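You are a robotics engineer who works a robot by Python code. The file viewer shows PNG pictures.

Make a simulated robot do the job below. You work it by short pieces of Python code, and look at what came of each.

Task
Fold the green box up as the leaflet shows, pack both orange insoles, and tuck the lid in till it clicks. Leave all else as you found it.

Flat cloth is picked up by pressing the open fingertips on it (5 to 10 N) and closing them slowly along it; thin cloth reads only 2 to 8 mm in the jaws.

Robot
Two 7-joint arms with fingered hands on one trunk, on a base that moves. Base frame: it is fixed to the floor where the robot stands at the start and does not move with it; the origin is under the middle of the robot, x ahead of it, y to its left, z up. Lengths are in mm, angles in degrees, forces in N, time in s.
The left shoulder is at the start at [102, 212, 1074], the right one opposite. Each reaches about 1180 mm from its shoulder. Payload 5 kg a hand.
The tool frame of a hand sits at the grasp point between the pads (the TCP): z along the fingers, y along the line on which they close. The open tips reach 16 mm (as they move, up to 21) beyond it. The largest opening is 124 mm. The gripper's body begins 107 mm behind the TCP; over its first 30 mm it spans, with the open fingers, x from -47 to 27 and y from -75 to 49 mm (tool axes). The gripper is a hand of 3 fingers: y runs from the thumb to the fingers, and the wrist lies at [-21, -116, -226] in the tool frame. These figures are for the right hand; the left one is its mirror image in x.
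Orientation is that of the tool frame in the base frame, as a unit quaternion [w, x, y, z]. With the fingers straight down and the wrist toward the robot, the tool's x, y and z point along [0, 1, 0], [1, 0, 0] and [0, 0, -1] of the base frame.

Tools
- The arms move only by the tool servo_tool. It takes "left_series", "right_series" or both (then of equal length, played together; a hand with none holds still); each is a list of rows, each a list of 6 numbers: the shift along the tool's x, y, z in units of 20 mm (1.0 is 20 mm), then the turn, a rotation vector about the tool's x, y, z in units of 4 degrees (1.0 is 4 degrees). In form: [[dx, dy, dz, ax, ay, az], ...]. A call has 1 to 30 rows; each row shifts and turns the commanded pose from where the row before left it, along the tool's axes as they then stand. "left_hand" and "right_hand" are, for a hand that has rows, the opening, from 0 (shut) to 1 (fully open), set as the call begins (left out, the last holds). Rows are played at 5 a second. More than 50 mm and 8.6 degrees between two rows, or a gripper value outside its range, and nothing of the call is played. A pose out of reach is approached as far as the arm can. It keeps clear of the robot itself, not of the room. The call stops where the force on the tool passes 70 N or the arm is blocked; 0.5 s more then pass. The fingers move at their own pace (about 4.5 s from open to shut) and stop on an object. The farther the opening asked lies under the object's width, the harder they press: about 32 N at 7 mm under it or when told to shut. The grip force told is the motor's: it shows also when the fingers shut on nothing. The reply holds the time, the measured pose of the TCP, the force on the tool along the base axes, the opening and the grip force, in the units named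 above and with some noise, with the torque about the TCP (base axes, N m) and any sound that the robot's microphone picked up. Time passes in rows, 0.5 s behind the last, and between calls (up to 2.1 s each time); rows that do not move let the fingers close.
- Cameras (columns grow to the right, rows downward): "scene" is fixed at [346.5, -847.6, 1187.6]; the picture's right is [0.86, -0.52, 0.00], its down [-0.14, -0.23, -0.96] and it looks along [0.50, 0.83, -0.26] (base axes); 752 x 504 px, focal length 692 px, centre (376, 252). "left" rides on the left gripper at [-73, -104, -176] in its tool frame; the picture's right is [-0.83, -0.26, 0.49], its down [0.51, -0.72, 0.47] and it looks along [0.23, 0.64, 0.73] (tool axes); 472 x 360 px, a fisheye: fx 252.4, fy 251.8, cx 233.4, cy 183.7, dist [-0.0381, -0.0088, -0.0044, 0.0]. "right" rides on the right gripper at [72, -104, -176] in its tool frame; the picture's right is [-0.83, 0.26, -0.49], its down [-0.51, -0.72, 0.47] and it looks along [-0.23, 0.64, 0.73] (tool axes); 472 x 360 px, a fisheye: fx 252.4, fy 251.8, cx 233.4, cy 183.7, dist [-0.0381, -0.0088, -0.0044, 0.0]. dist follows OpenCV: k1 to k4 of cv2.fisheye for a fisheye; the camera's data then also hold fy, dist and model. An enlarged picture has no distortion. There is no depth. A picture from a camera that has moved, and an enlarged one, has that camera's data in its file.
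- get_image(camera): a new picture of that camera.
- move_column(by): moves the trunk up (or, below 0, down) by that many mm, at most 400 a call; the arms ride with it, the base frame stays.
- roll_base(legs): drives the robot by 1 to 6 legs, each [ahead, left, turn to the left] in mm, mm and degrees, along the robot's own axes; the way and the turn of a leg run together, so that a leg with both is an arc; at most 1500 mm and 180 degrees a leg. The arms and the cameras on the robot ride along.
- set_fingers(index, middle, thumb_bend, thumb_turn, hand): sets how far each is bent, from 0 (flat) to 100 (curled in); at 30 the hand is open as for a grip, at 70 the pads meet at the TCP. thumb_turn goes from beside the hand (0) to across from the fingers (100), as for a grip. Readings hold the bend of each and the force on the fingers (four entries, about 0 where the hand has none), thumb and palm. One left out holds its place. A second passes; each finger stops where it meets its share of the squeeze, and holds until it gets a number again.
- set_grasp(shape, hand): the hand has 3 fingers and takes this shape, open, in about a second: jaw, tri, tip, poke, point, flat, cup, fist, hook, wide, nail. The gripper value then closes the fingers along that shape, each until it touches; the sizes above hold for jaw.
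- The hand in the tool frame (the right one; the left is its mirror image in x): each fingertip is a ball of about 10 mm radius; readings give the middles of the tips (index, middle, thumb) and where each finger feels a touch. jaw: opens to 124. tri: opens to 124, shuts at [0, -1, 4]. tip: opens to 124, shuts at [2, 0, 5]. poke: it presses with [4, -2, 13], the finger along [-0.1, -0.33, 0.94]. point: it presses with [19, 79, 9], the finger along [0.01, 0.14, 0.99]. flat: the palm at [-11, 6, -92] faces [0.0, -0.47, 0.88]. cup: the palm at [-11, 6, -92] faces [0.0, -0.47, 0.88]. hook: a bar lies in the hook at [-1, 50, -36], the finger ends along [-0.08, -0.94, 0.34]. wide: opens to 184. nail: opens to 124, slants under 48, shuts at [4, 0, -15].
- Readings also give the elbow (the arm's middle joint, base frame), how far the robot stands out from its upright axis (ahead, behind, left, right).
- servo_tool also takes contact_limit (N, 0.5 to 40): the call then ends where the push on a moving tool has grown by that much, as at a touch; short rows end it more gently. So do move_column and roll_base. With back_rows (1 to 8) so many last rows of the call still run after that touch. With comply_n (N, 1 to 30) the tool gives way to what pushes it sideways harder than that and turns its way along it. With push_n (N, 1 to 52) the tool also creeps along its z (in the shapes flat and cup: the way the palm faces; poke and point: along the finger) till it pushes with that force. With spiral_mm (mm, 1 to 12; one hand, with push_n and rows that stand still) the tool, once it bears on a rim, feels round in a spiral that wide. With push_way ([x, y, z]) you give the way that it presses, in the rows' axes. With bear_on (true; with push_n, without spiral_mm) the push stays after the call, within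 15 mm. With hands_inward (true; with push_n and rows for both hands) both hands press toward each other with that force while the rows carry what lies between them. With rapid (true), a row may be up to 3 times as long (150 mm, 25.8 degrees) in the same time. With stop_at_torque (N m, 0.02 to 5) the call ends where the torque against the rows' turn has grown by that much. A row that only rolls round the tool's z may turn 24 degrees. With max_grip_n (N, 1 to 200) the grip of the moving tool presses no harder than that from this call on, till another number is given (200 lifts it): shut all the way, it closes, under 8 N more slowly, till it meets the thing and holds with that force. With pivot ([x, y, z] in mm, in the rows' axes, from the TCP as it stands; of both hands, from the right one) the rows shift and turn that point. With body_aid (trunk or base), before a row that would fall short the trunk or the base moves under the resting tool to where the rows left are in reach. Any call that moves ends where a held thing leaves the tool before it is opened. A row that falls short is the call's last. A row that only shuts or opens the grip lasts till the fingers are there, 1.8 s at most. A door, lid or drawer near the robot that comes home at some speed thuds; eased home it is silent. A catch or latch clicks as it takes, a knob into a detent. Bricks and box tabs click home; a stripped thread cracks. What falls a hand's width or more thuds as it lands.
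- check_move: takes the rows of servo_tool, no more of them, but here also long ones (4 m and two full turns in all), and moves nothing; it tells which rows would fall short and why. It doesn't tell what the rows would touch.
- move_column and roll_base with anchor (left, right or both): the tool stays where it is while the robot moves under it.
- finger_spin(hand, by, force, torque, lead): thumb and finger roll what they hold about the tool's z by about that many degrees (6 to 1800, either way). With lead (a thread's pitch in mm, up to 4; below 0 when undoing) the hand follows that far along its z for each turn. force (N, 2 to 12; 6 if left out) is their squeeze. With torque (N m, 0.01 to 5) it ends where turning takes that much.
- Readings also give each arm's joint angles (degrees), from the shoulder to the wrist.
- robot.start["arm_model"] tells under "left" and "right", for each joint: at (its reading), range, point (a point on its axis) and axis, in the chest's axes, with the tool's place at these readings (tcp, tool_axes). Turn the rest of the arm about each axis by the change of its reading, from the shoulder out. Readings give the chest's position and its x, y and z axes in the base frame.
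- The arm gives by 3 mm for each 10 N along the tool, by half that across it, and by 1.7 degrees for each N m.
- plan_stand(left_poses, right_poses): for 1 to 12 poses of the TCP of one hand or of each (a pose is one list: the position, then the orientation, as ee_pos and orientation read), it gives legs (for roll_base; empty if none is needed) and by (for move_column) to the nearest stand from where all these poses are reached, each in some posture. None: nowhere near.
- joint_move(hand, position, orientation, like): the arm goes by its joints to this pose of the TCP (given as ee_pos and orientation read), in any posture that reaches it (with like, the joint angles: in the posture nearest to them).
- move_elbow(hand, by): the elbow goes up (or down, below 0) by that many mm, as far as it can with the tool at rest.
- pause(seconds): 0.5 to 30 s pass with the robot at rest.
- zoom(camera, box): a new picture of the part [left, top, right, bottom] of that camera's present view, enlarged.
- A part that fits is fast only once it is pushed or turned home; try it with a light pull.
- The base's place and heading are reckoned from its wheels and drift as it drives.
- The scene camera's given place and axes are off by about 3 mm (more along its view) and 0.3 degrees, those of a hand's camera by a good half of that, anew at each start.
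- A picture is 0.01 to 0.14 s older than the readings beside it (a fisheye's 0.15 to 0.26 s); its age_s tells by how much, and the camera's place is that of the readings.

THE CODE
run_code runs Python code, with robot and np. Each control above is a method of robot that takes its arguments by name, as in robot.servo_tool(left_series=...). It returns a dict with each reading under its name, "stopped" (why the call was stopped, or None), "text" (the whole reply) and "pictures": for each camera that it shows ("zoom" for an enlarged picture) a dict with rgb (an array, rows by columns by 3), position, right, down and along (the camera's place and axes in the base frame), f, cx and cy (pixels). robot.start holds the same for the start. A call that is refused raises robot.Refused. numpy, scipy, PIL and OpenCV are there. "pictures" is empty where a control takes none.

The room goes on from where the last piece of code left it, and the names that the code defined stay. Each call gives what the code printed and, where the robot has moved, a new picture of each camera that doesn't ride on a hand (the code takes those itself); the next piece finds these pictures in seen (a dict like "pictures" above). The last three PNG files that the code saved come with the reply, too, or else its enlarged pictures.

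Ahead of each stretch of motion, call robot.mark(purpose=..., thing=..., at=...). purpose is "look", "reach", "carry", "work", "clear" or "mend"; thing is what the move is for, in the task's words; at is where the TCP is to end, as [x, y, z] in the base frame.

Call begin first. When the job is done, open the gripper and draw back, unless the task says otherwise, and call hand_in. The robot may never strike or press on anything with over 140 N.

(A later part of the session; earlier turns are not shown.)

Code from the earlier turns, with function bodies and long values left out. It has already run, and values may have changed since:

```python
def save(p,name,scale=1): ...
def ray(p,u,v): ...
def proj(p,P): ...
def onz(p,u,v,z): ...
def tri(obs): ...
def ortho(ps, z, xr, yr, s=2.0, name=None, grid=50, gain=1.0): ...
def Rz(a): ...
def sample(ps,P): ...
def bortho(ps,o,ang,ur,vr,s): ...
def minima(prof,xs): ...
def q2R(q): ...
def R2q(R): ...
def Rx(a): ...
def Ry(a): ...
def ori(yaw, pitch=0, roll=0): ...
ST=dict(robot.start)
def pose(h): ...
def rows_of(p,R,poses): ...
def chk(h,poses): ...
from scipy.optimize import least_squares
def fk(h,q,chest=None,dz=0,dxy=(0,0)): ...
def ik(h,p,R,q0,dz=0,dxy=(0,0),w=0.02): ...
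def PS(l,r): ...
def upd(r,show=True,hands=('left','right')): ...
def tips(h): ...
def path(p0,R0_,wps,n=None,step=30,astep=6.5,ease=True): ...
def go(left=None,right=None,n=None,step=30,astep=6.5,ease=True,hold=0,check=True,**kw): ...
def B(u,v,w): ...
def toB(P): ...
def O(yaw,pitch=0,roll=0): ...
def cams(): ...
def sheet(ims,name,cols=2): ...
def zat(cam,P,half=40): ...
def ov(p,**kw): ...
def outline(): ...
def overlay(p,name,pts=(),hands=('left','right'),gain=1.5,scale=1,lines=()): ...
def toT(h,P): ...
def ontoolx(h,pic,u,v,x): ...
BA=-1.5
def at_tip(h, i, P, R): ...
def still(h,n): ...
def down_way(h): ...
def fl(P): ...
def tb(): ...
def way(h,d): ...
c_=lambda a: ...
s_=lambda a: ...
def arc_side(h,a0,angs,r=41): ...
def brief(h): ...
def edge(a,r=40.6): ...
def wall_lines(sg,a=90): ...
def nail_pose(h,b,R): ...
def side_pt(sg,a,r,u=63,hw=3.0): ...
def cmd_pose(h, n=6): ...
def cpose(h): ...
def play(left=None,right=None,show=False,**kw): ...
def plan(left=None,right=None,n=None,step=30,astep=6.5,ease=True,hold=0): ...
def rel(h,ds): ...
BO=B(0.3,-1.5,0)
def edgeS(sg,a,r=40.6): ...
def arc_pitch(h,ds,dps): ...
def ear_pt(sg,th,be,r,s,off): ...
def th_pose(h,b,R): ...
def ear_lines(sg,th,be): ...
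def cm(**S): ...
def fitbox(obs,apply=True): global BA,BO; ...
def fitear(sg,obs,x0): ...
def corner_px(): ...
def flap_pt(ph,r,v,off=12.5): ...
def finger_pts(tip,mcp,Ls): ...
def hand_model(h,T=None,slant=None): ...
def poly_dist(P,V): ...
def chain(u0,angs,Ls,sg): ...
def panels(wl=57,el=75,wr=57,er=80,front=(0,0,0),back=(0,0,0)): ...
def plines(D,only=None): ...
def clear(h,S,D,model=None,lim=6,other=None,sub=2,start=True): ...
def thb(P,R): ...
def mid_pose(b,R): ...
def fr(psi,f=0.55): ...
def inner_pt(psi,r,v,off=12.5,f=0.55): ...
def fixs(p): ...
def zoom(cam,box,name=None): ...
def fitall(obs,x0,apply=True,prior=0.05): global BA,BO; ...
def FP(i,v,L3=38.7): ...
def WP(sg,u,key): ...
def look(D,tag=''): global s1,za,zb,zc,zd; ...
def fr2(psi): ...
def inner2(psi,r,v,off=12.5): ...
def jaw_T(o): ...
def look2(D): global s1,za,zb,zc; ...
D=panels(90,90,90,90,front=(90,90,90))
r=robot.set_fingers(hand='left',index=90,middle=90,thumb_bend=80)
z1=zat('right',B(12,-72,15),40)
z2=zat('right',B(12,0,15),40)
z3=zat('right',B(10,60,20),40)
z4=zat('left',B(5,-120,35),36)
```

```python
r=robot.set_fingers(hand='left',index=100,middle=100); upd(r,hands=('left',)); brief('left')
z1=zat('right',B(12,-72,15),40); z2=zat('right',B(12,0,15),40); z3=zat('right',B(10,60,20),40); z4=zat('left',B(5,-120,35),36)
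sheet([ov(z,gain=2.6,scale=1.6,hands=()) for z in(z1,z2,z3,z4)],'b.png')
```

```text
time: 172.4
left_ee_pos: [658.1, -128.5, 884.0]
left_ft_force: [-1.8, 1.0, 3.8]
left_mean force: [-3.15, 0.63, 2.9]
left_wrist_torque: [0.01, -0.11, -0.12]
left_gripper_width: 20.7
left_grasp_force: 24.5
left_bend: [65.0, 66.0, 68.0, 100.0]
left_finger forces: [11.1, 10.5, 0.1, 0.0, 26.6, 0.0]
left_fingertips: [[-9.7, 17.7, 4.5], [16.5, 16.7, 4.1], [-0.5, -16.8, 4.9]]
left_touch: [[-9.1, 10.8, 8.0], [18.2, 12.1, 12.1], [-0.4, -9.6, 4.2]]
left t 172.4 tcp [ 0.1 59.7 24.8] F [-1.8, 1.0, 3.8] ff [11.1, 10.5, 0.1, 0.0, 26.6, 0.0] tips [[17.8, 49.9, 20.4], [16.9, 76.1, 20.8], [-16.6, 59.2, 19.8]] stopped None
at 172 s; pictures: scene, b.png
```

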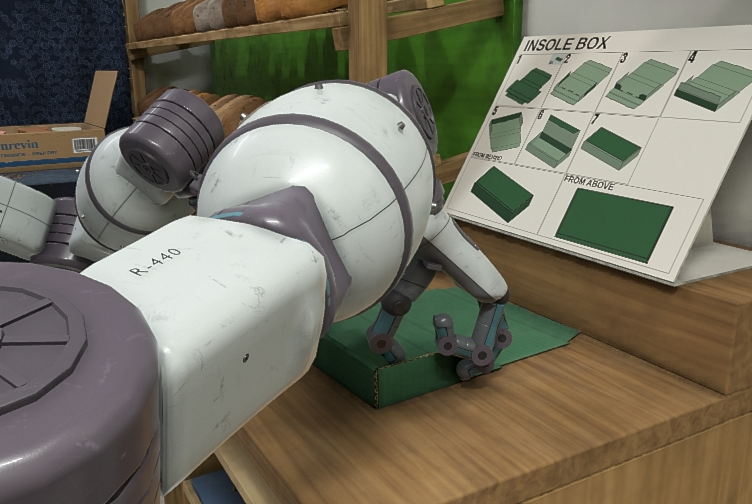

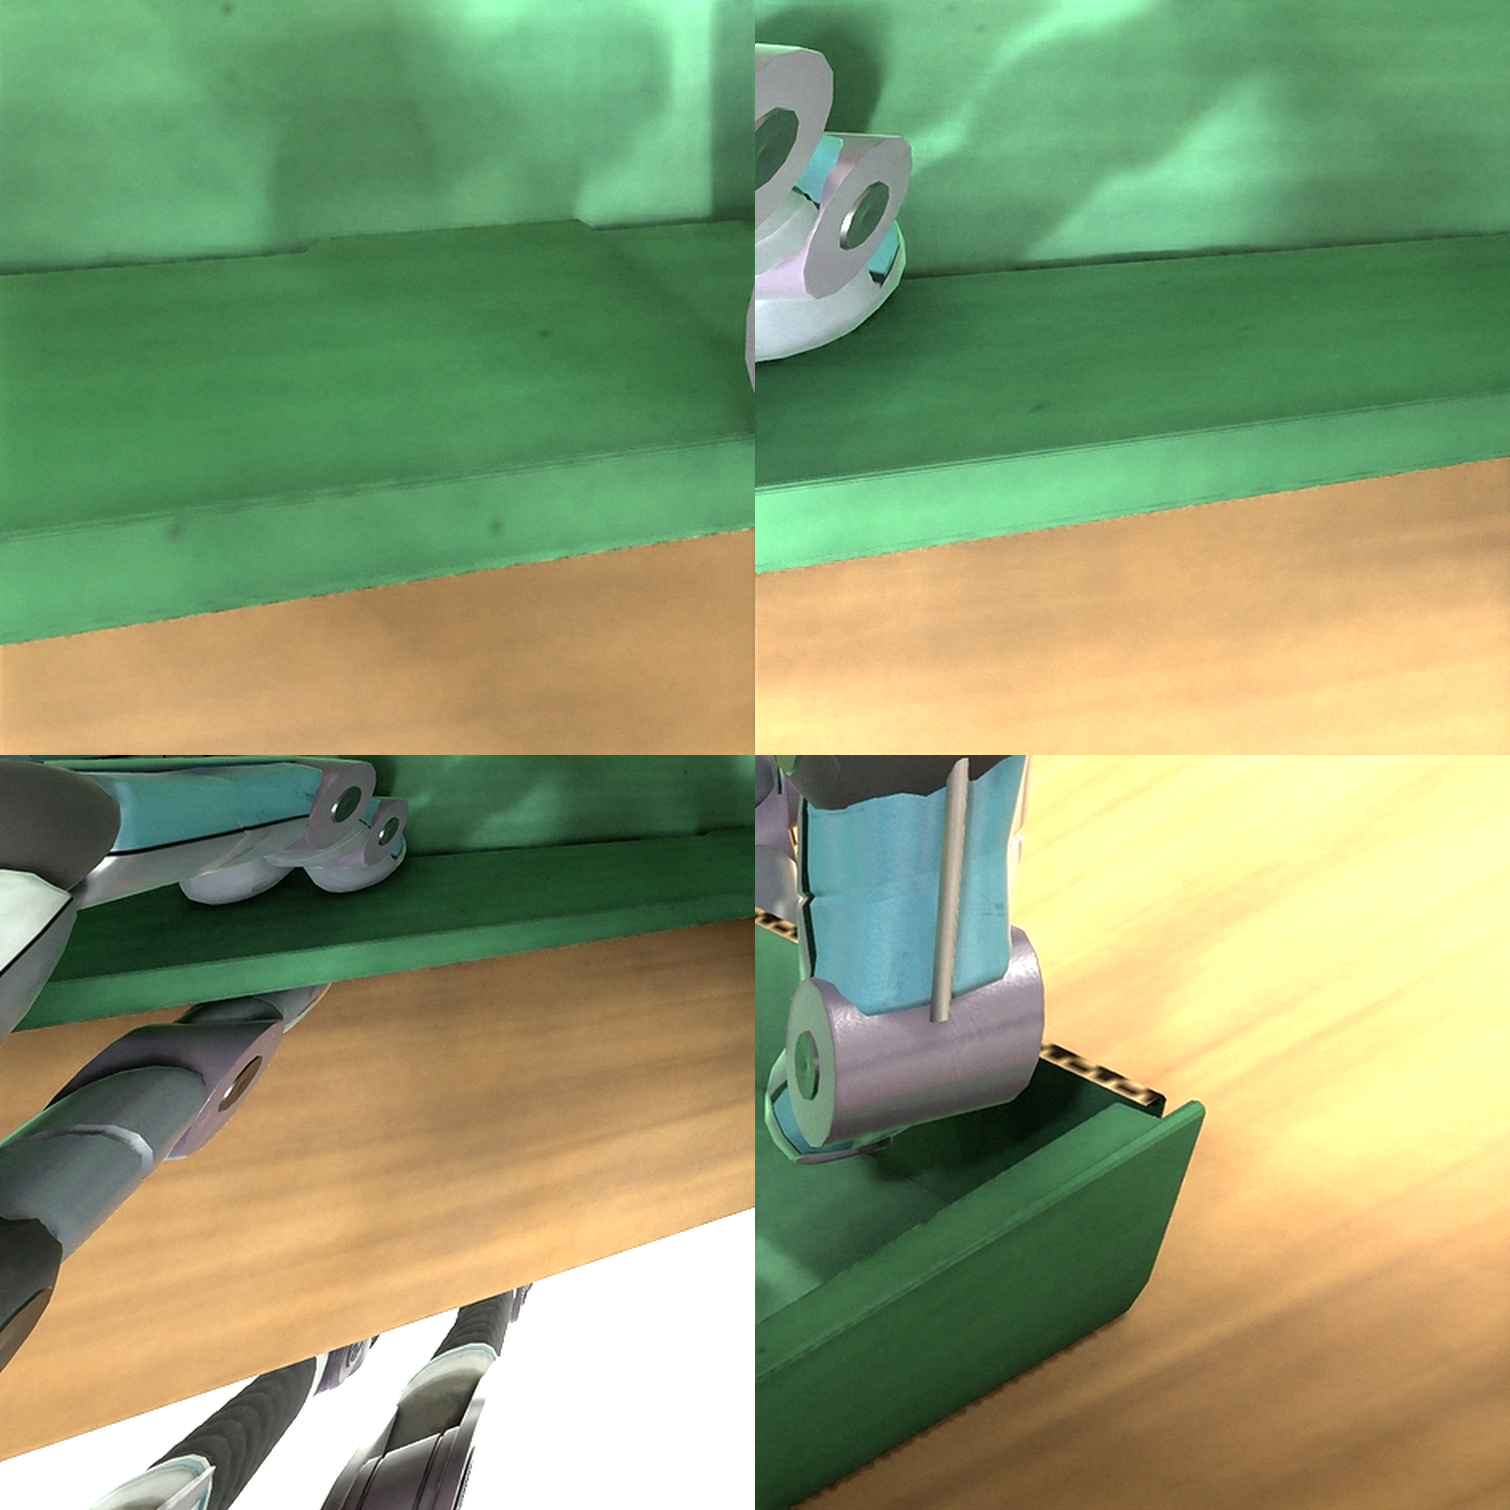

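```python
pl,Rl=cpose('left'); print(toB(pl).round(1))
SL=[(pl+Rz(BA)@np.array([du,0,dw]),O(0,p)) for du,dw,p in((-3,0.5,1),(-7,1.2,3),(-11,1.8,5),(-14,2,7),(-15,2,8),(-15,2,8))]
SR=rel('right',[(0,-1,4),(-2,-2,13),(-5,-2,24),(-9,-1,35),(-13,0,43),(-15,0,46)])
cm(left=SL,right=SR)
robot.mark(purpose='work',thing='inner front wall of the green box',at=fl(SL[-1][0]))
r=play(left=SL,right=SR)
brief('left');brief('right');print(ST['left_gripper_width'],ST['left_grasp_force'],ST['left_bend'],ST['left_wrist_torque'])
z1=zat('right',B(-3,-72,15),36); z2=zat('right',B(-3,0,15),36); z3=zat('right',B(-5,60,20),36); z4=zat('left',B(-10,-120,35),36)
sheet([ov(z,gain=2.6,scale=1.6,hands=()) for z in(z1,z2,z3,z4)],'b.png')
```

```text
[ 2.1 60.4 23.2]
left err [ 1.4  0.2 -0.6] [0.2 0.3 0.1] touch [[-10.1, 11.9, 7.3], [14.7, 9.3, 7.0], [-1.4, -8.6, 5.4]]
right err [ 1.9 -2.5 -1.4] [ 0.3  0.  -0. ] touch None
left t 173.9 tcp [-11.5  60.5  24.6] F [-0.1, 0.7, 0.8] ff [13.0, 9.3, 0.0, 0.0, 25.0, 0.0] tips [[6.7, 50.9, 22.5], [2.7, 76.6, 23.3], [-26.5, 59.5, 18.3]] stopped None
right t 173.9 tcp [  55.  -131.    68.3] F [0.4, -0.5, -0.1] ff [0.0, 0.0, 0.1, 0.0, 0.1, 0.1] tips [[91.6, -144.8, 66.6], [59.9, -148.4, 123.9], [23.4, -115.3, 87.7]] stopped None
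19.6 23.5 [64.0, 68.0, 68.0, 100.0] [-0.02, 0.04, 0.03]
at 174 s; pictures: scene, b.png
```

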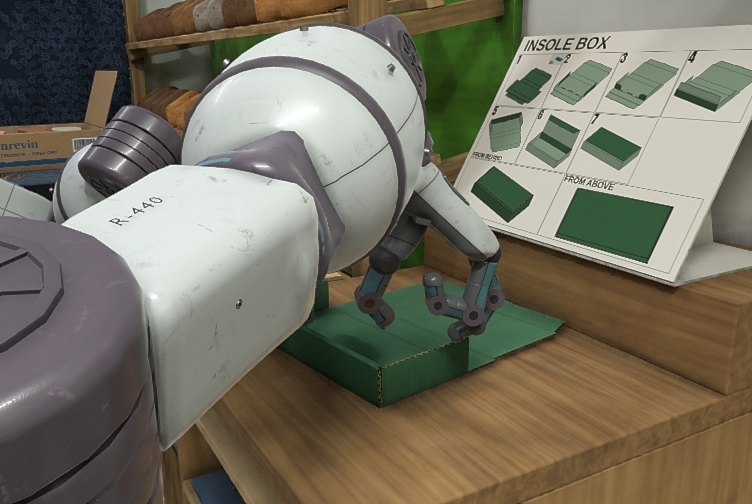

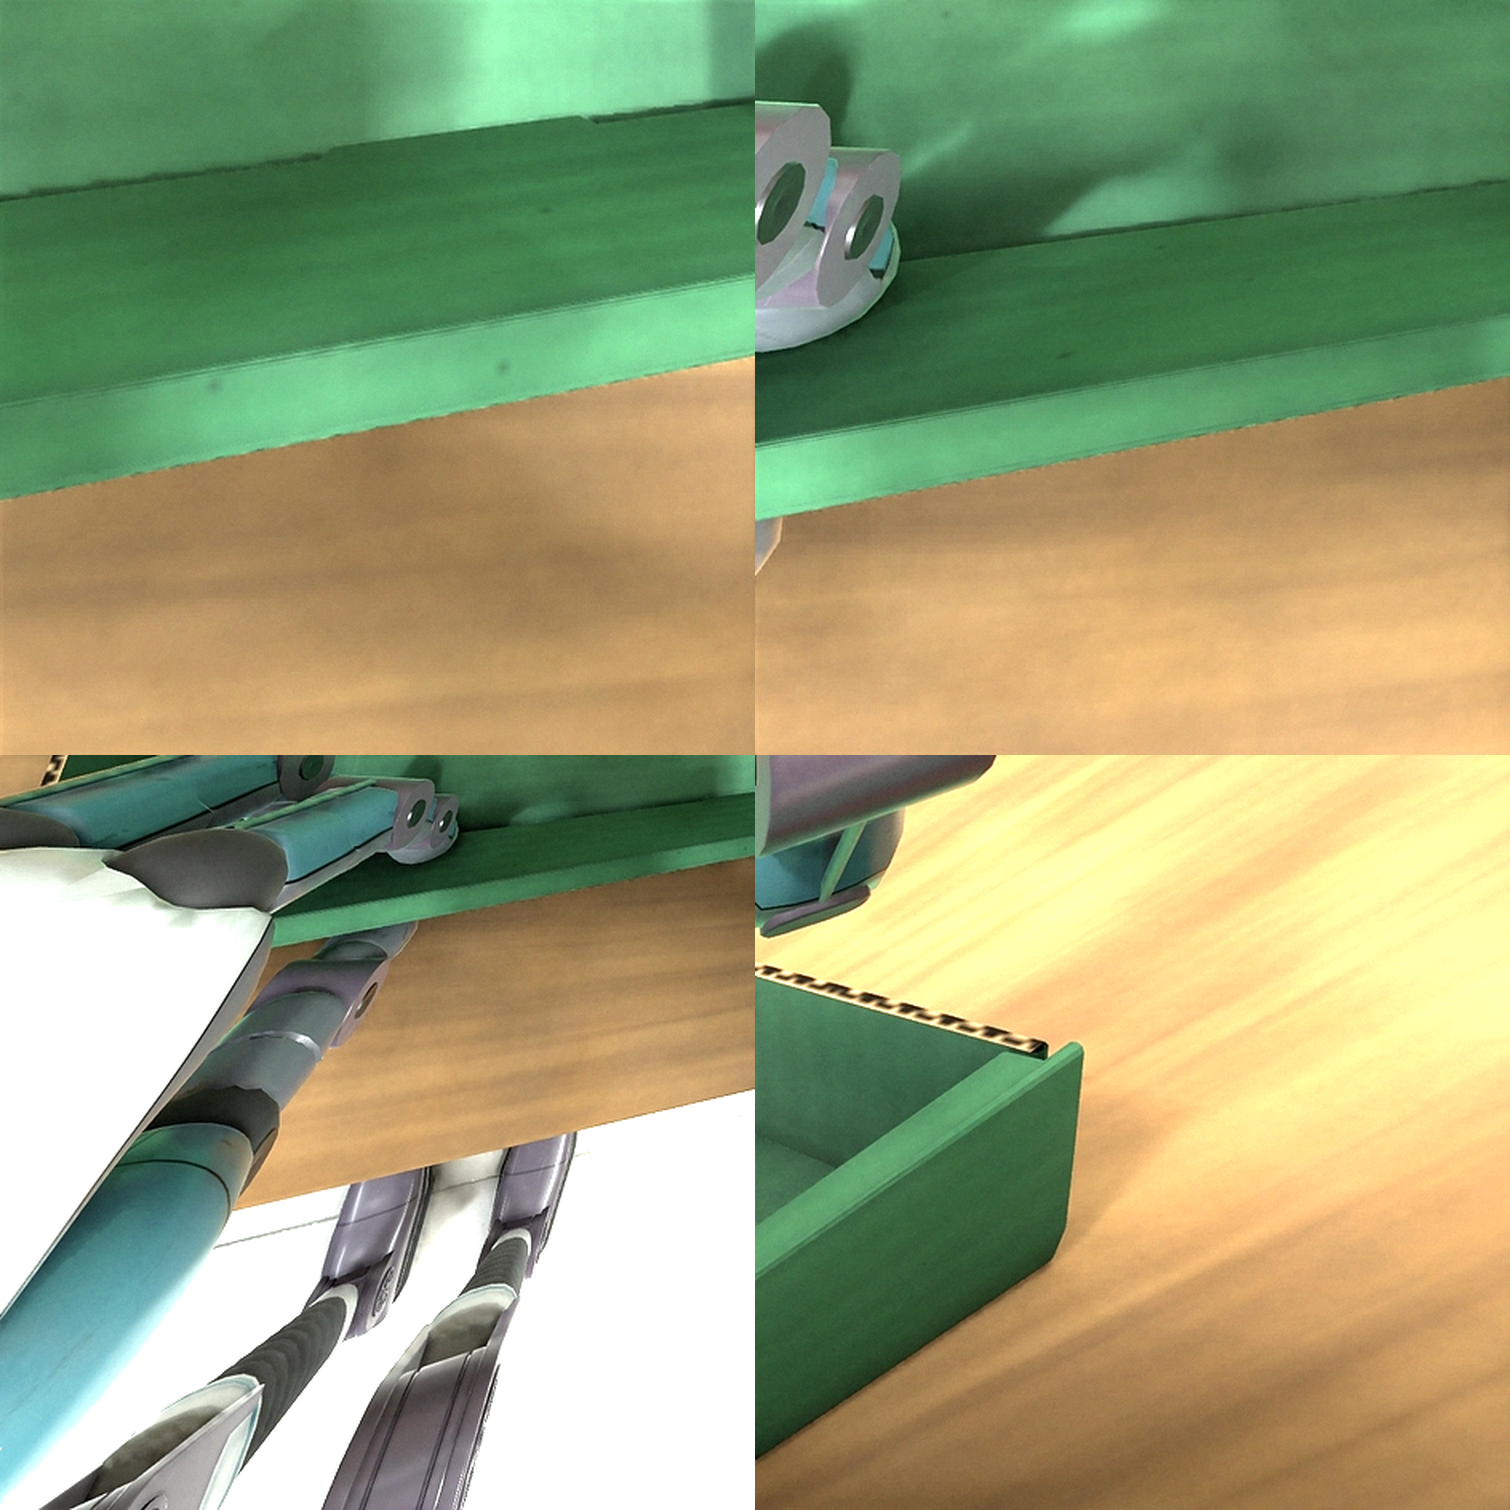

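```python
l,r_=cams()
s1=zoom('scene',[340,330,490,430]); s2=zoom('scene',[260,270,380,350])
overlay(s1,'a.png',scale=1.6,gain=2,hands=())
overlay(s2,'b.png',scale=1.3,gain=2,hands=())
sheet([ov(l,gain=1.5,scale=2),ov(r_,gain=1.5,scale=2)],'c.png')
print(s1['rgb'].shape,z1['rgb'].shape)
```

```text
(504, 752, 3) (472, 472, 3)
at 174 s; pictures: a.png, b.png, c.png
```

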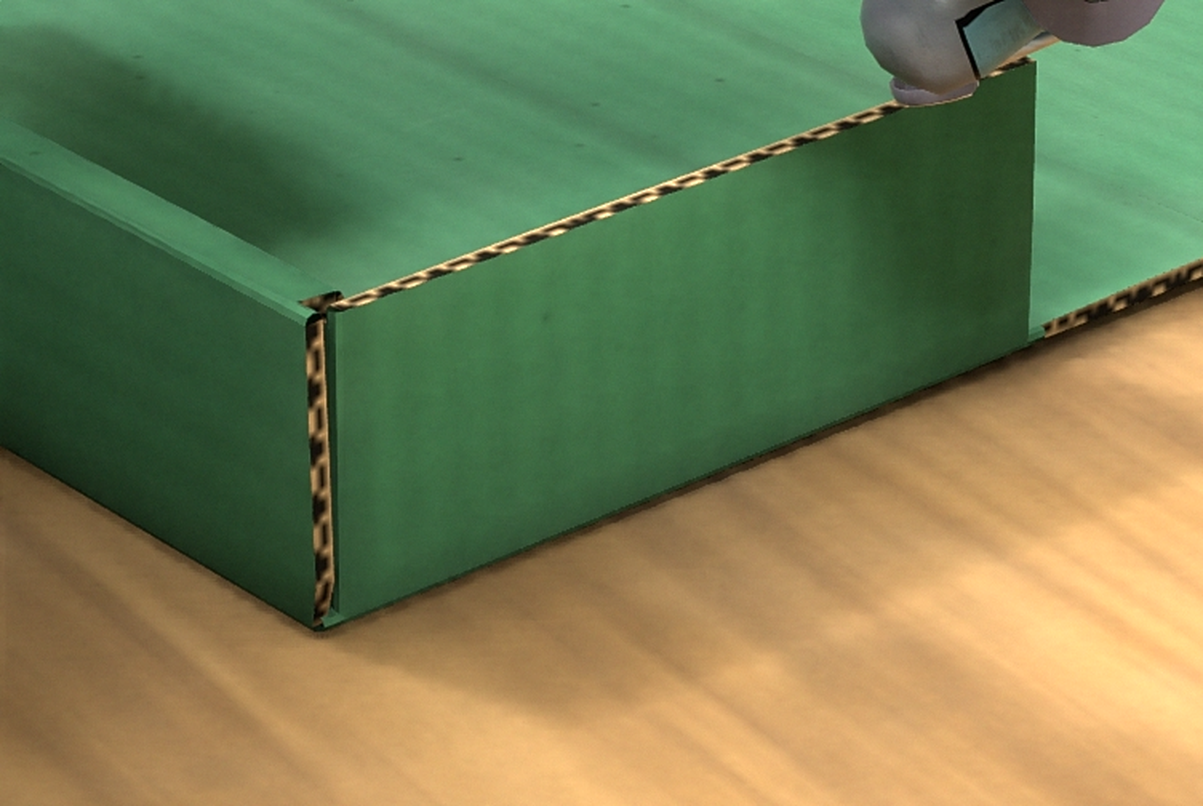

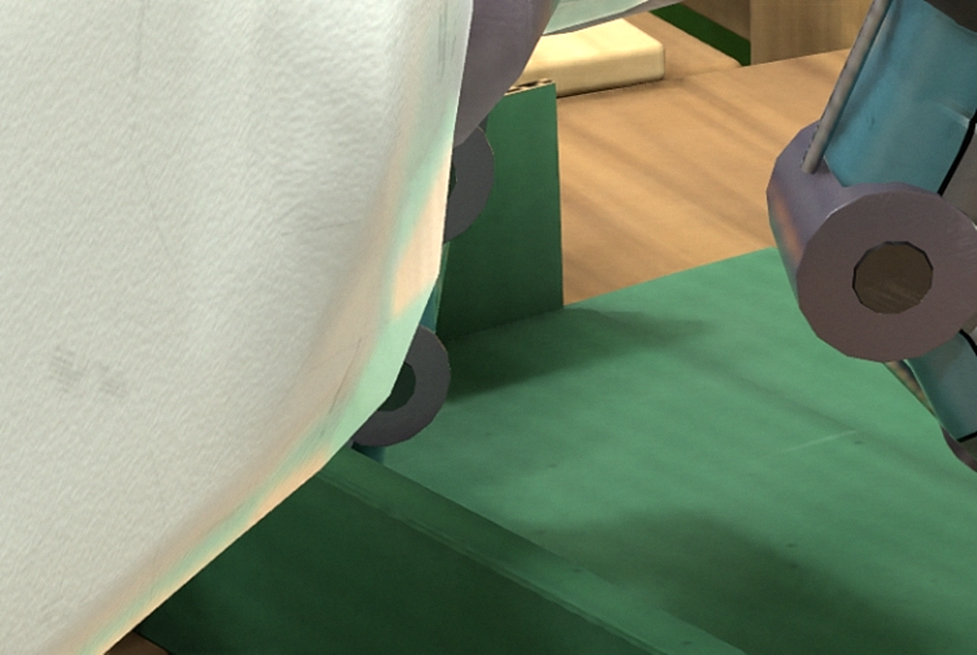

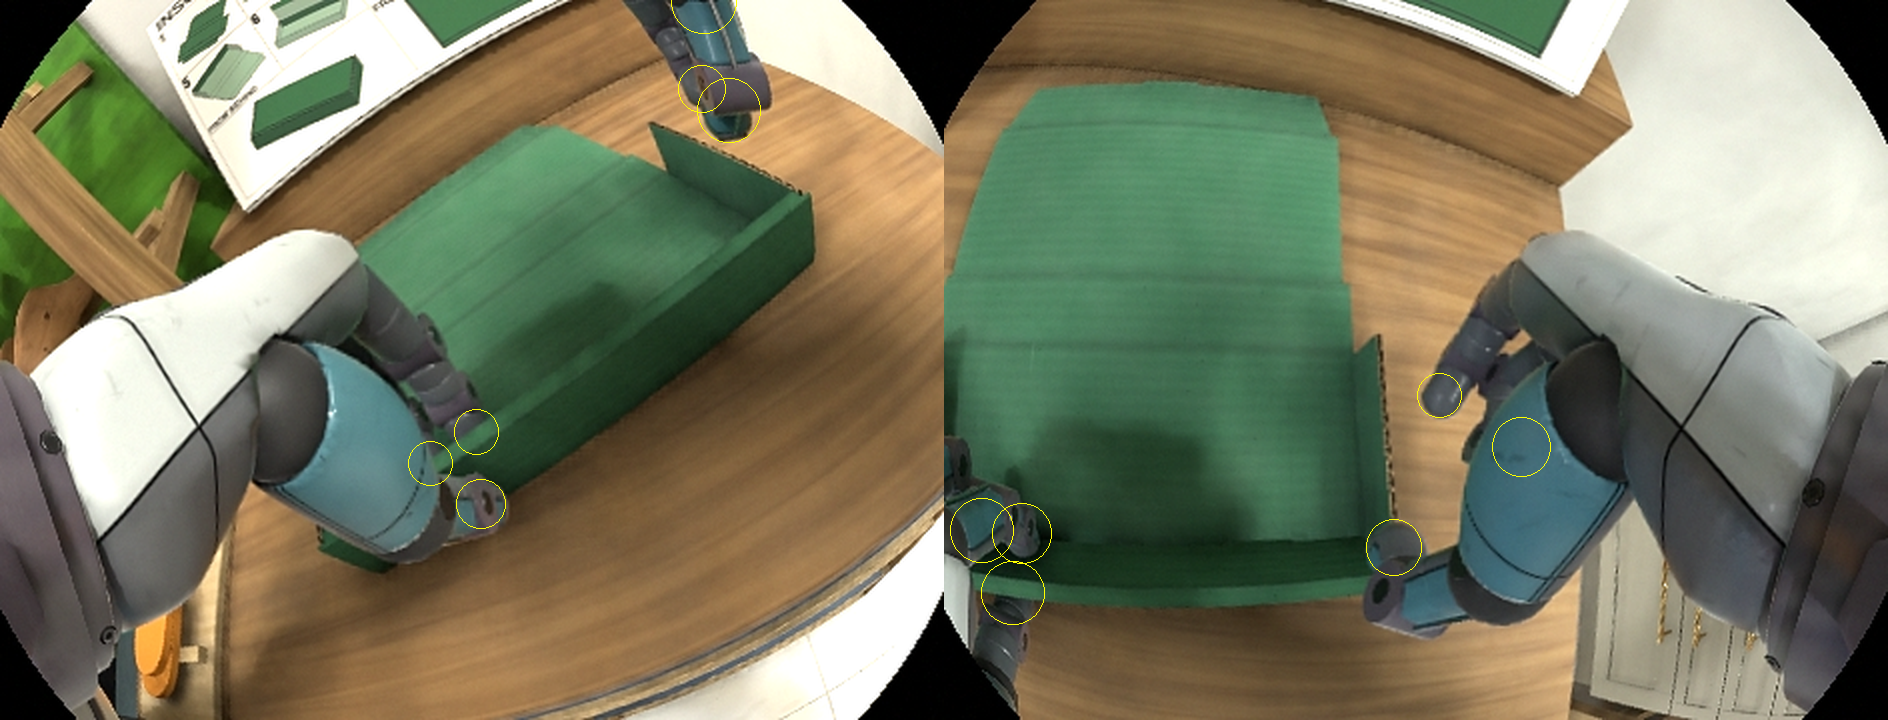

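```python
def fit4(obs,apply=True):
    global BO,BA,BT
    def f(x):
        out=[]
        for p,u,v,b in obs:
            P=np.array([x[0],x[1],BO[2]])+Rz(x[2])@Ry(-x[3])@np.array(b,float)
            o,d=ray(p,u,v); out+=list(np.cross(d,P-o))
        return out
    s=least_squares(f,[BO[0],BO[1],BA,0]); print('fit',s.x.round(2),np.linalg.norm(np.reshape(s.fun,(-1,3)),axis=1).round(1))
    if apply: BO=np.array([s.x[0],s.x[1],BO[2]]); BA=float(s.x[2]); BT=float(s.x[3])
def Bt(u,v,w): return B(*(Ry(-BT)@np.array([u,v,w],float)))
obs=[(s1,316/1.6,631/1.6,(-1.5,-132.5,0)),(s1,1036/1.6,62/1.6,(123.5,-133,43)),(s1,1029/1.6,341/1.6,(123.5,-133,2)),
(s2,564/1.3,306/1.3,(123.5,130,3)),(s2,555/1.3,84/1.3,(123.5,130,43)),
(r_,(1318-944)/2,98/2,(325.2,-110,3)),(r_,(1039-944)/2,89/2,(325.2,110,3)),(r_,(1349-944)/2,284/2,(168,-131.2,3)),(r_,(1378-944)/2,335/2,(123.5,-131.4,43)),
(z4,(1052-755)/1.6,(1260-755)/1.6,(-1.5,-128,0.5)),(l,651/2,122/2,(123.5,-131.4,43))]
fit4(obs)
LN=[[Bt(u,-130,3),Bt(u,130,3)] for u in(9.3,13.5,20)]+[[Bt(u,-130,43),Bt(u,130,43)] for u in(-1.5,9.3)]
sheet([ov(z,gain=2.6,scale=1.6,hands=(),lines=LN) for z in(z1,z2,z3,z4)],'b.png')
for h in('left','right'): brief(h)
```

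```text
fit [ 645.7  -193.3     7.57    1.02] [4.1 1.7 2.1 1.8 1.3 3.8 1.9 0.8 1.  2.7 0.8]
left t 173.9 tcp [ 9.4 64.9 24.6] F [-0.1, 0.7, 0.8] ff [13.0, 9.3, 0.0, 0.0, 25.0, 0.0] tips [[26.3, 53.1, 22.5], [25.5, 79.1, 23.3], [-5.7, 65.8, 18.3]] stopped None
right t 173.9 tcp [  51.7 -133.4   68.3] F [0.4, -0.5, -0.1] ff [0.0, 0.0, 0.1, 0.0, 0.1, 0.1] tips [[86.4, -151.6, 66.6], [54.4, -151.2, 123.9], [22.2, -113.9, 87.7]] stopped None
at 174 s; pictures: b.png
```

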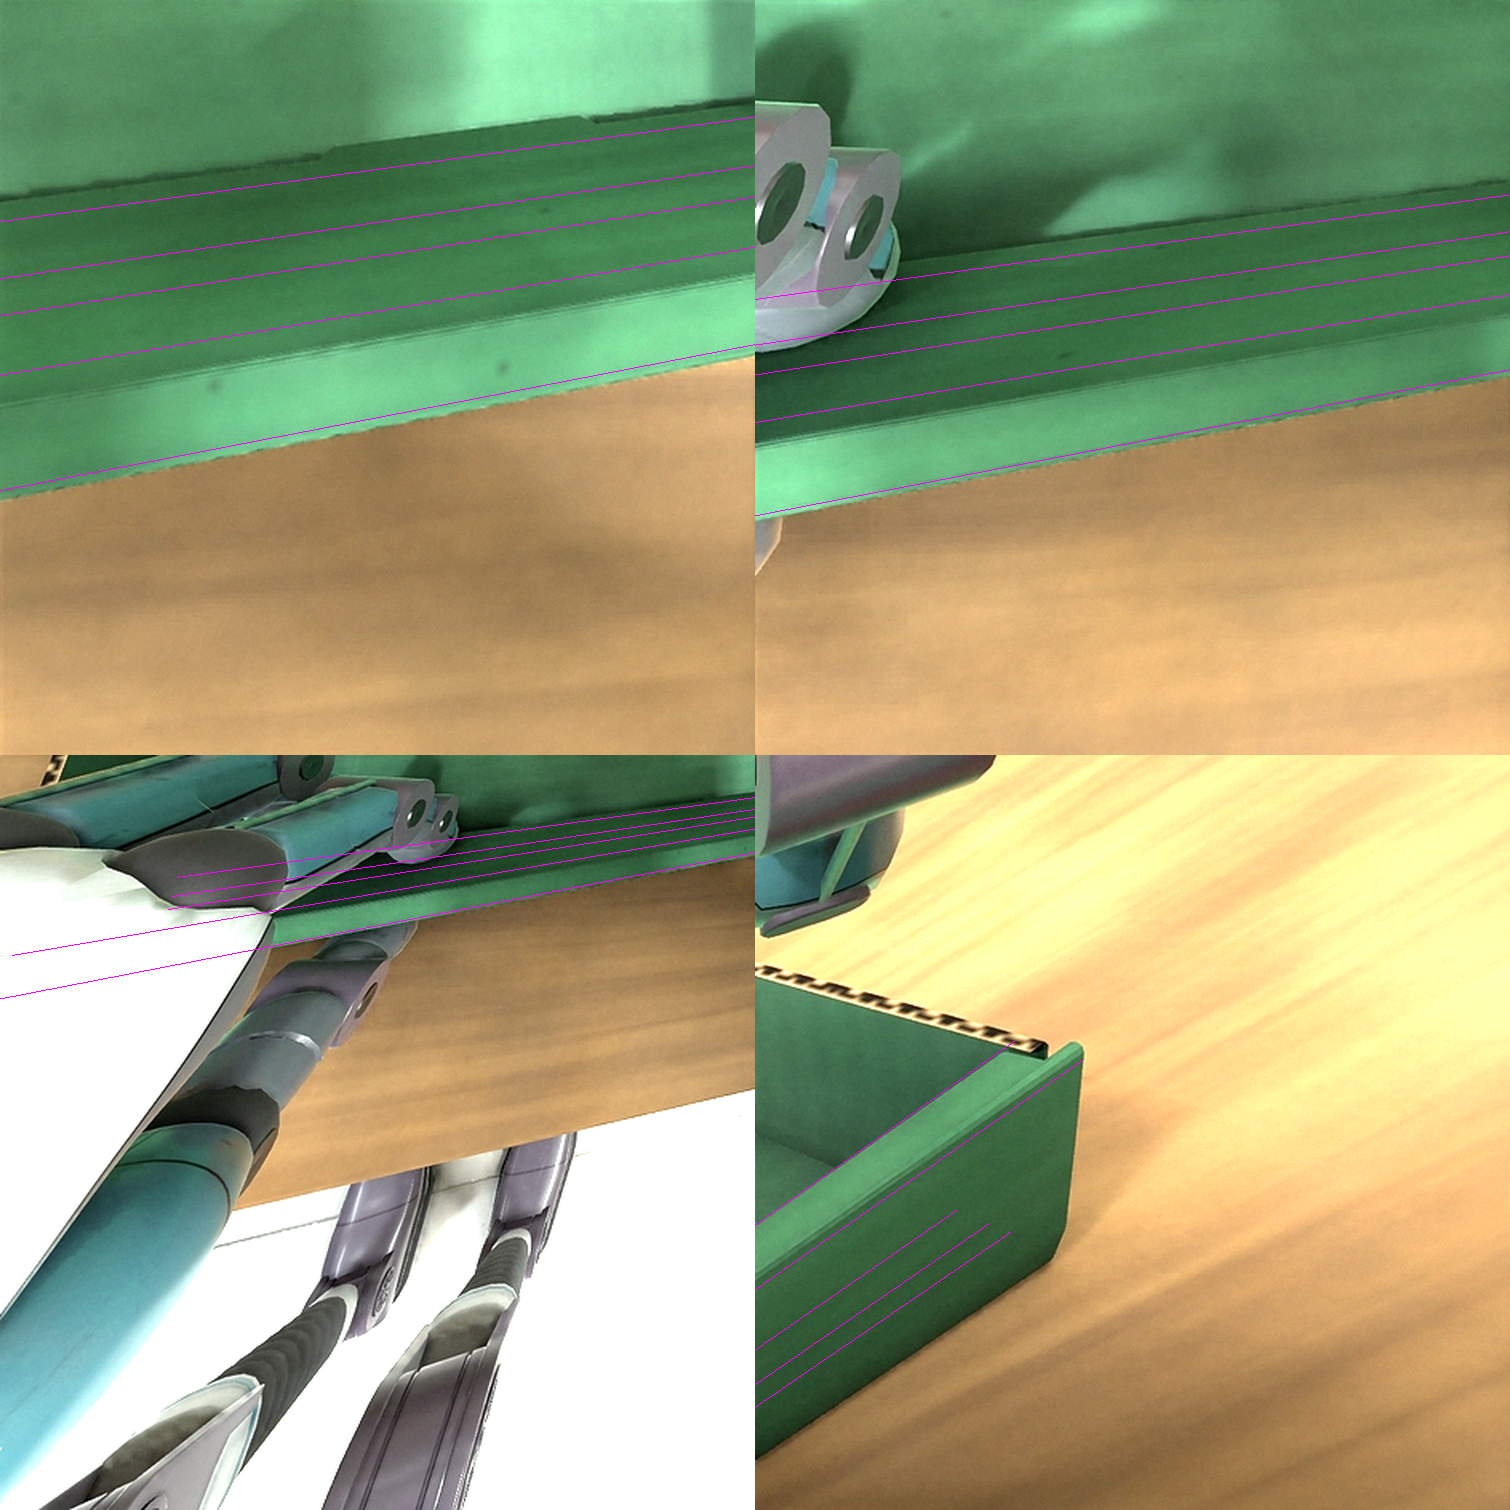

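```python
pl,Rl=cpose('left'); lb=toB(pl); Rlb=Rz(-BA)@Rl
BO0,BA0=BO.copy(),BA
BO=np.array([570,-190,BO[2]]); BA=0.0
TL=(B(*lb)+[0,0,-0.5],Rlb)
RR=O(0,2,12); print('wrist dir',(RR@[-21,-116,-226]).round(0))
TR=(B(8,-88,68),RR)
n=12
SL=path(pl,Rl,[TL],n=n); SR=path(*cpose('right'),[TR],n=n)
D=panels(90,90,90,90,front=(88,90,70))
def jawR(o): y=o/2+10; return [[8.5,y,5],[-16,y,5],[0,-y,3]]
clear('right',SR,{},model=hand_model('right',jawR(60)),other=SL)
clear('right',[TR,(B(8,-88,22.5),RR)],D,model=hand_model('right',jawR(45)),other=[TL,TL],start=False)
cm(left=SL+[TL],right=SR+[(B(8,-88,22.5),RR)])
print('ok')
```

```text
wrist dir [-124.  -67.  213.]
right 1 {'floor': ('middleN', -1.2), 'table': ('middleN', 1.8)}
ok
at 174 s; pictures: scene
```

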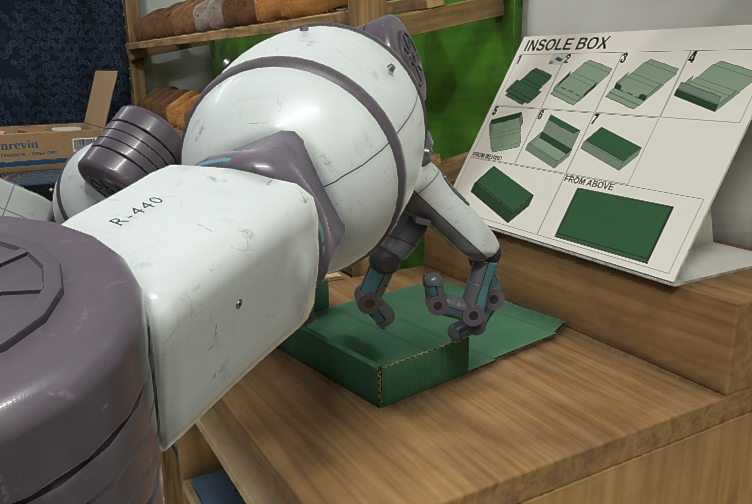

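```python
RR=O(0,2,5); TR=(B(8,-97,68),RR)
SR=path(*cpose('right'),[TR],n=n)
clear('right',SR,{},model=hand_model('right',jawR(60)),other=SL)
clear('right',[TR,(B(8,-97,23),RR)],D,model=hand_model('right',jawR(45)),other=[TL,TL],start=False)
cm(left=SL+[TL],right=SR+[(B(8,-97,23),RR)])
robot.mark(purpose='reach',thing='inner front wall of the green box',at=fl(TR[0]))
upd(robot.set_grasp(shape='jaw',hand='right'),False); brief('right')
SL=path(*cpose('left'),[TL],n=n); SR=path(*cpose('right'),[TR],n=n)
r=play(left=SL,right=SR,right_hand=0.38,max_grip_n=200)
brief('left');brief('right');print(ST['left_gripper_width'],ST['left_grasp_force'],ST['right_gripper_width'])
l,r_=cams(); LN=plines(D)
sheet([ov(l,gain=1.5,scale=2,lines=LN),ov(r_,gain=1.5,scale=2,lines=LN)],'c.png')
look2(D)
```

```text
right 1 {'floor': ('middleN', 1.5), 'wallR': ('middle2', 3.8), 'table': ('middleN', 4.5)}
right t 174.8 tcp [ 144.7 -128.5   68.1] F [0.0, 0.0, 0.0] ff [0.0, 0.0, 0.0, 0.0, 0.0, 0.0] tips [[210.6, -147.4, 46.0], [193.8, -166.4, 47.1], [81.6, -100.8, 83.6]] stopped None
left err [-0.4 -1.3  0.3] [ 0.1 -0.4  0. ] touch [[-10.0, 11.4, 7.1], [13.9, 7.9, 7.7], [-1.0, -9.0, 5.0]]
right err [-0.1  0.5 -1. ] [ 0.1 -0.2 -0.1] touch None
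left t 177.9 tcp [ 7.7 63.6 25.3] F [1.3, -0.6, 3.6] ff [13.4, 10.9, 0.1, 0.0, 24.0, 0.0] tips [[24.5, 51.8, 23.3], [23.4, 78.0, 24.0], [-6.8, 62.7, 17.7]] stopped None
right t 177.9 tcp [  7.9 -96.5  67. ] F [-0.1, 0.0, -0.3] ff [0.0, 0.0, 0.0, 0.0, 0.1, 0.0] tips [[41.7, -87.8, 62.8], [41.1, -112.1, 61.5], [-26.1, -95.9, 62.4]] stopped None
19.7 23.7 48.1
at 178 s; pictures: scene, c.png, b.png
```

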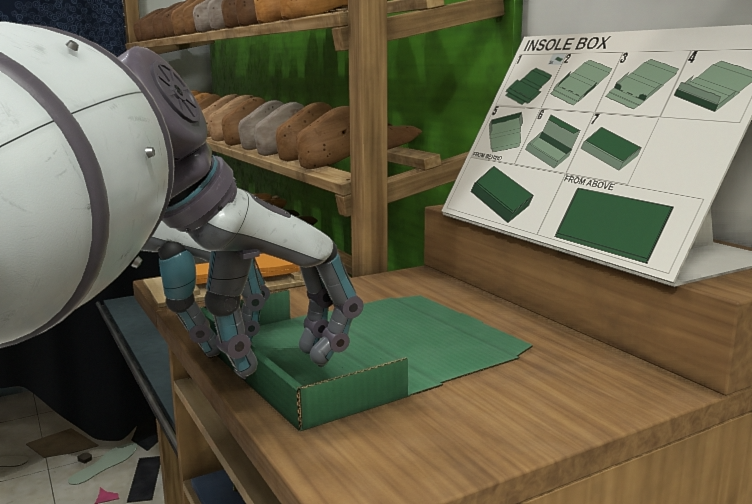

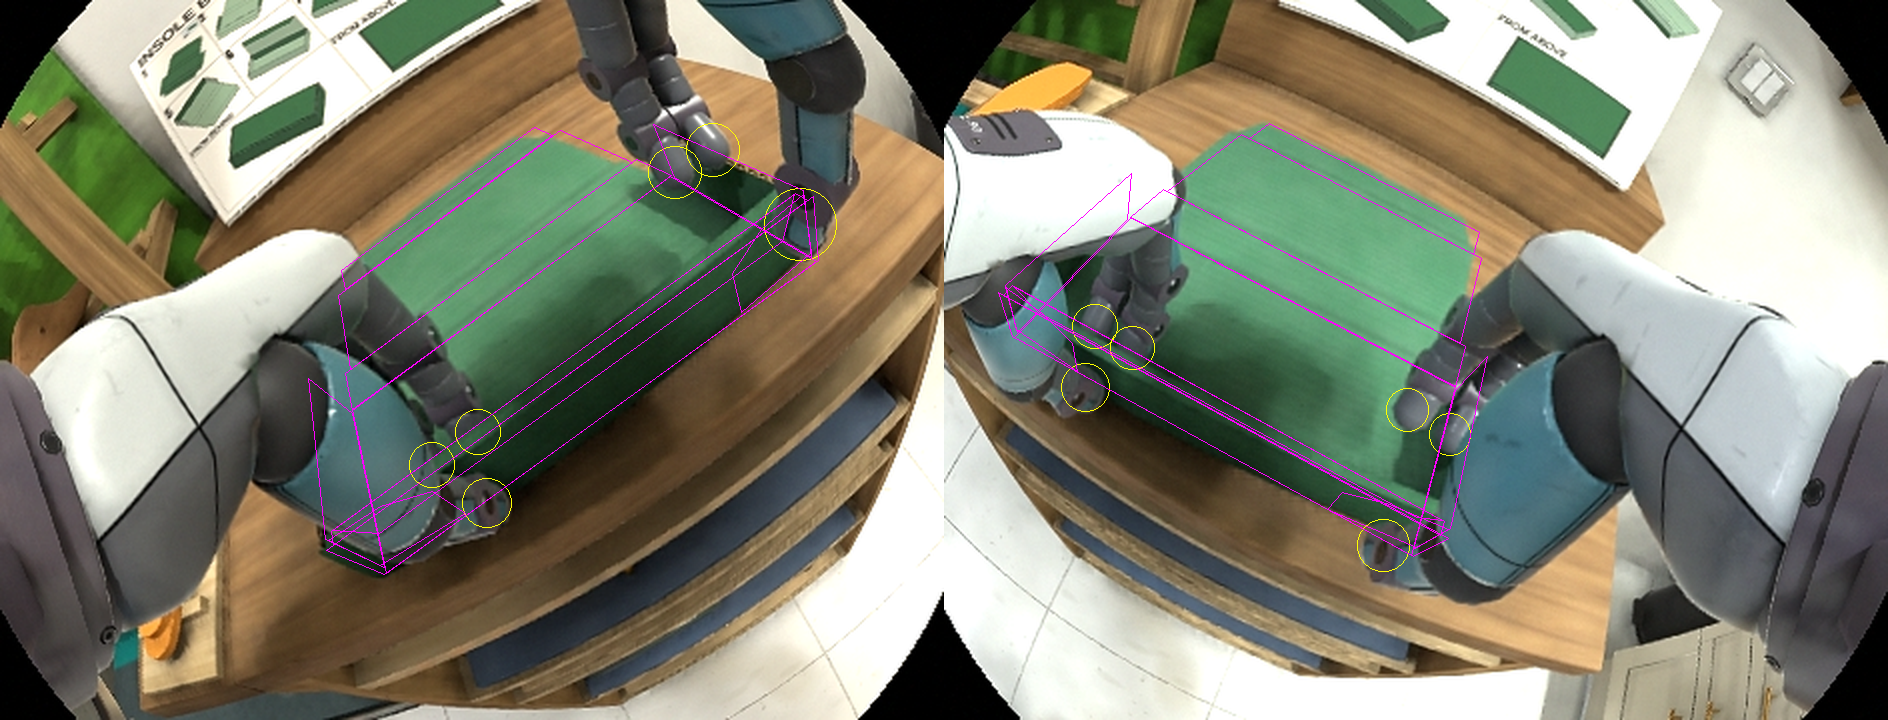

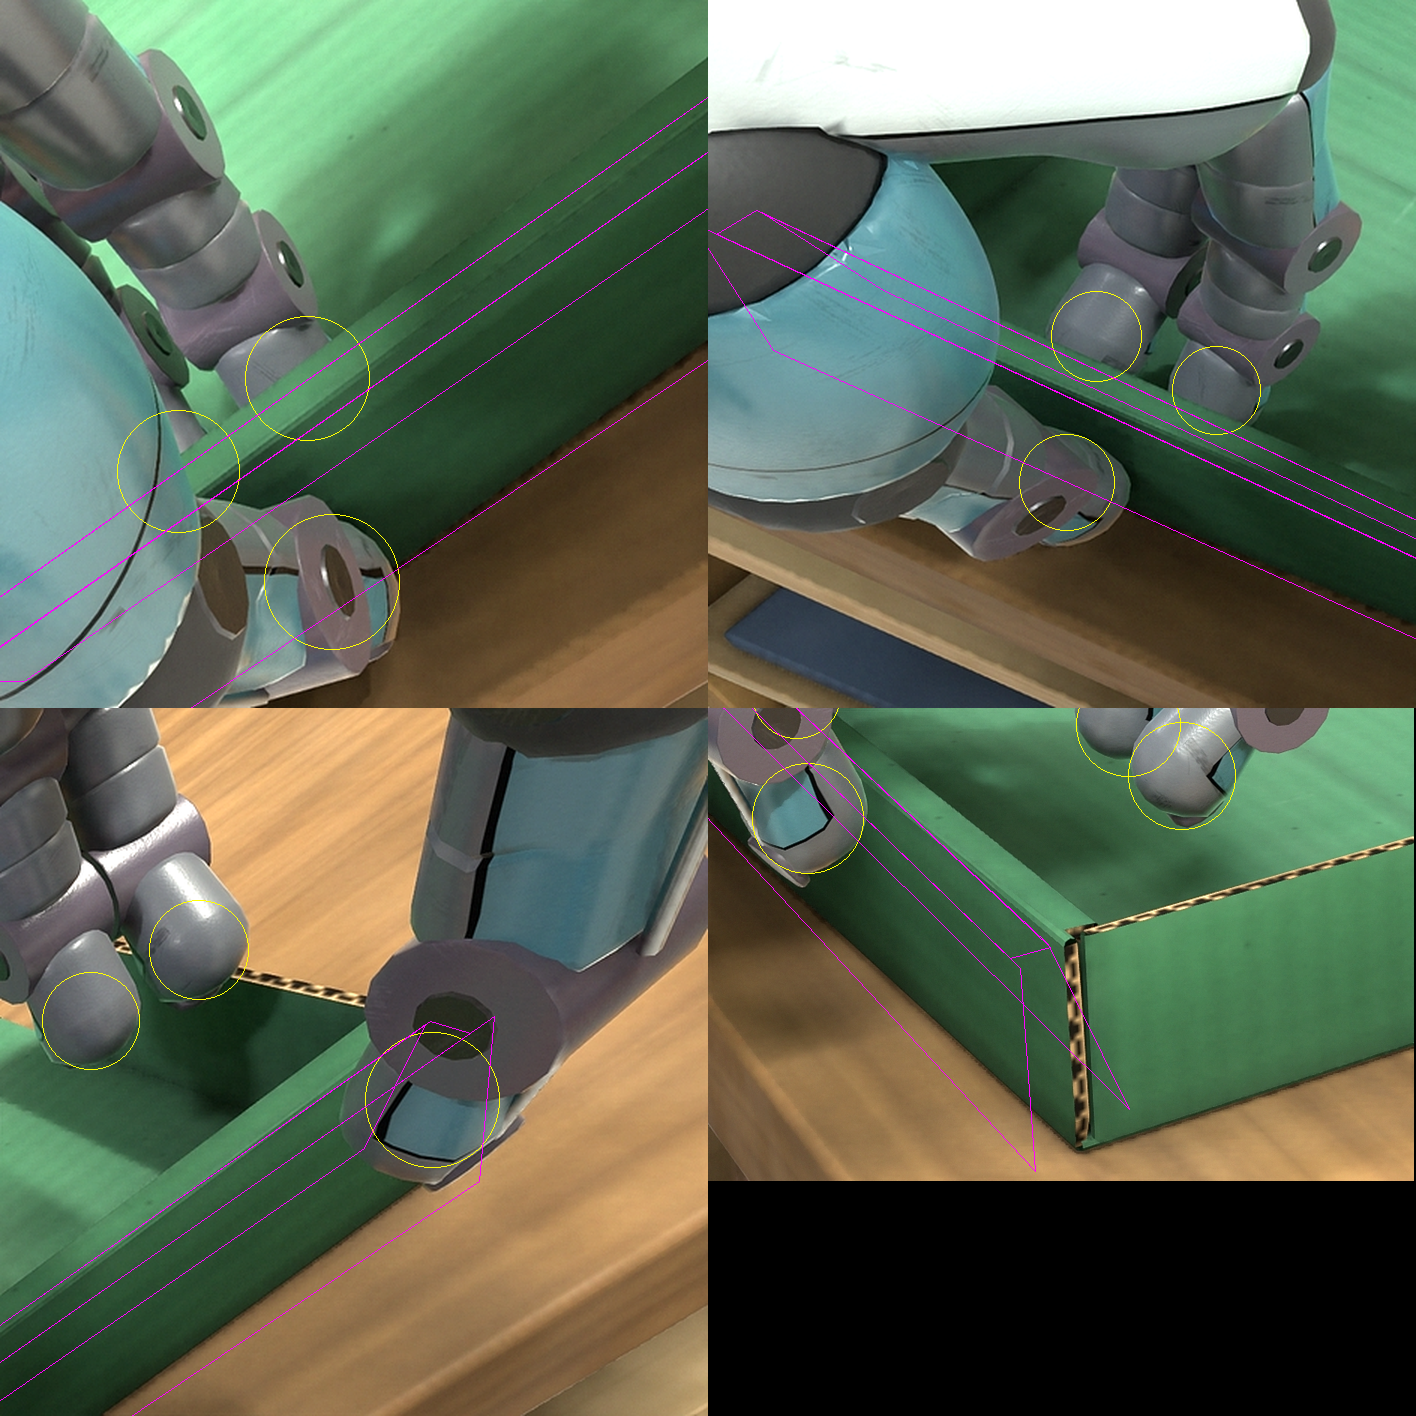

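```python
sA=zoom('scene',[270,280,550,440]); overlay(sA,'a.png',scale=2,gain=1.8,hands=())
zr=zat('right',B(10,-95,25),45); overlay(zr,'b.png',scale=1.6,gain=2,hands=())
print(sA['rgb'].shape)
```

```text
(504, 752, 3)
at 178 s; pictures: a.png, b.png
```

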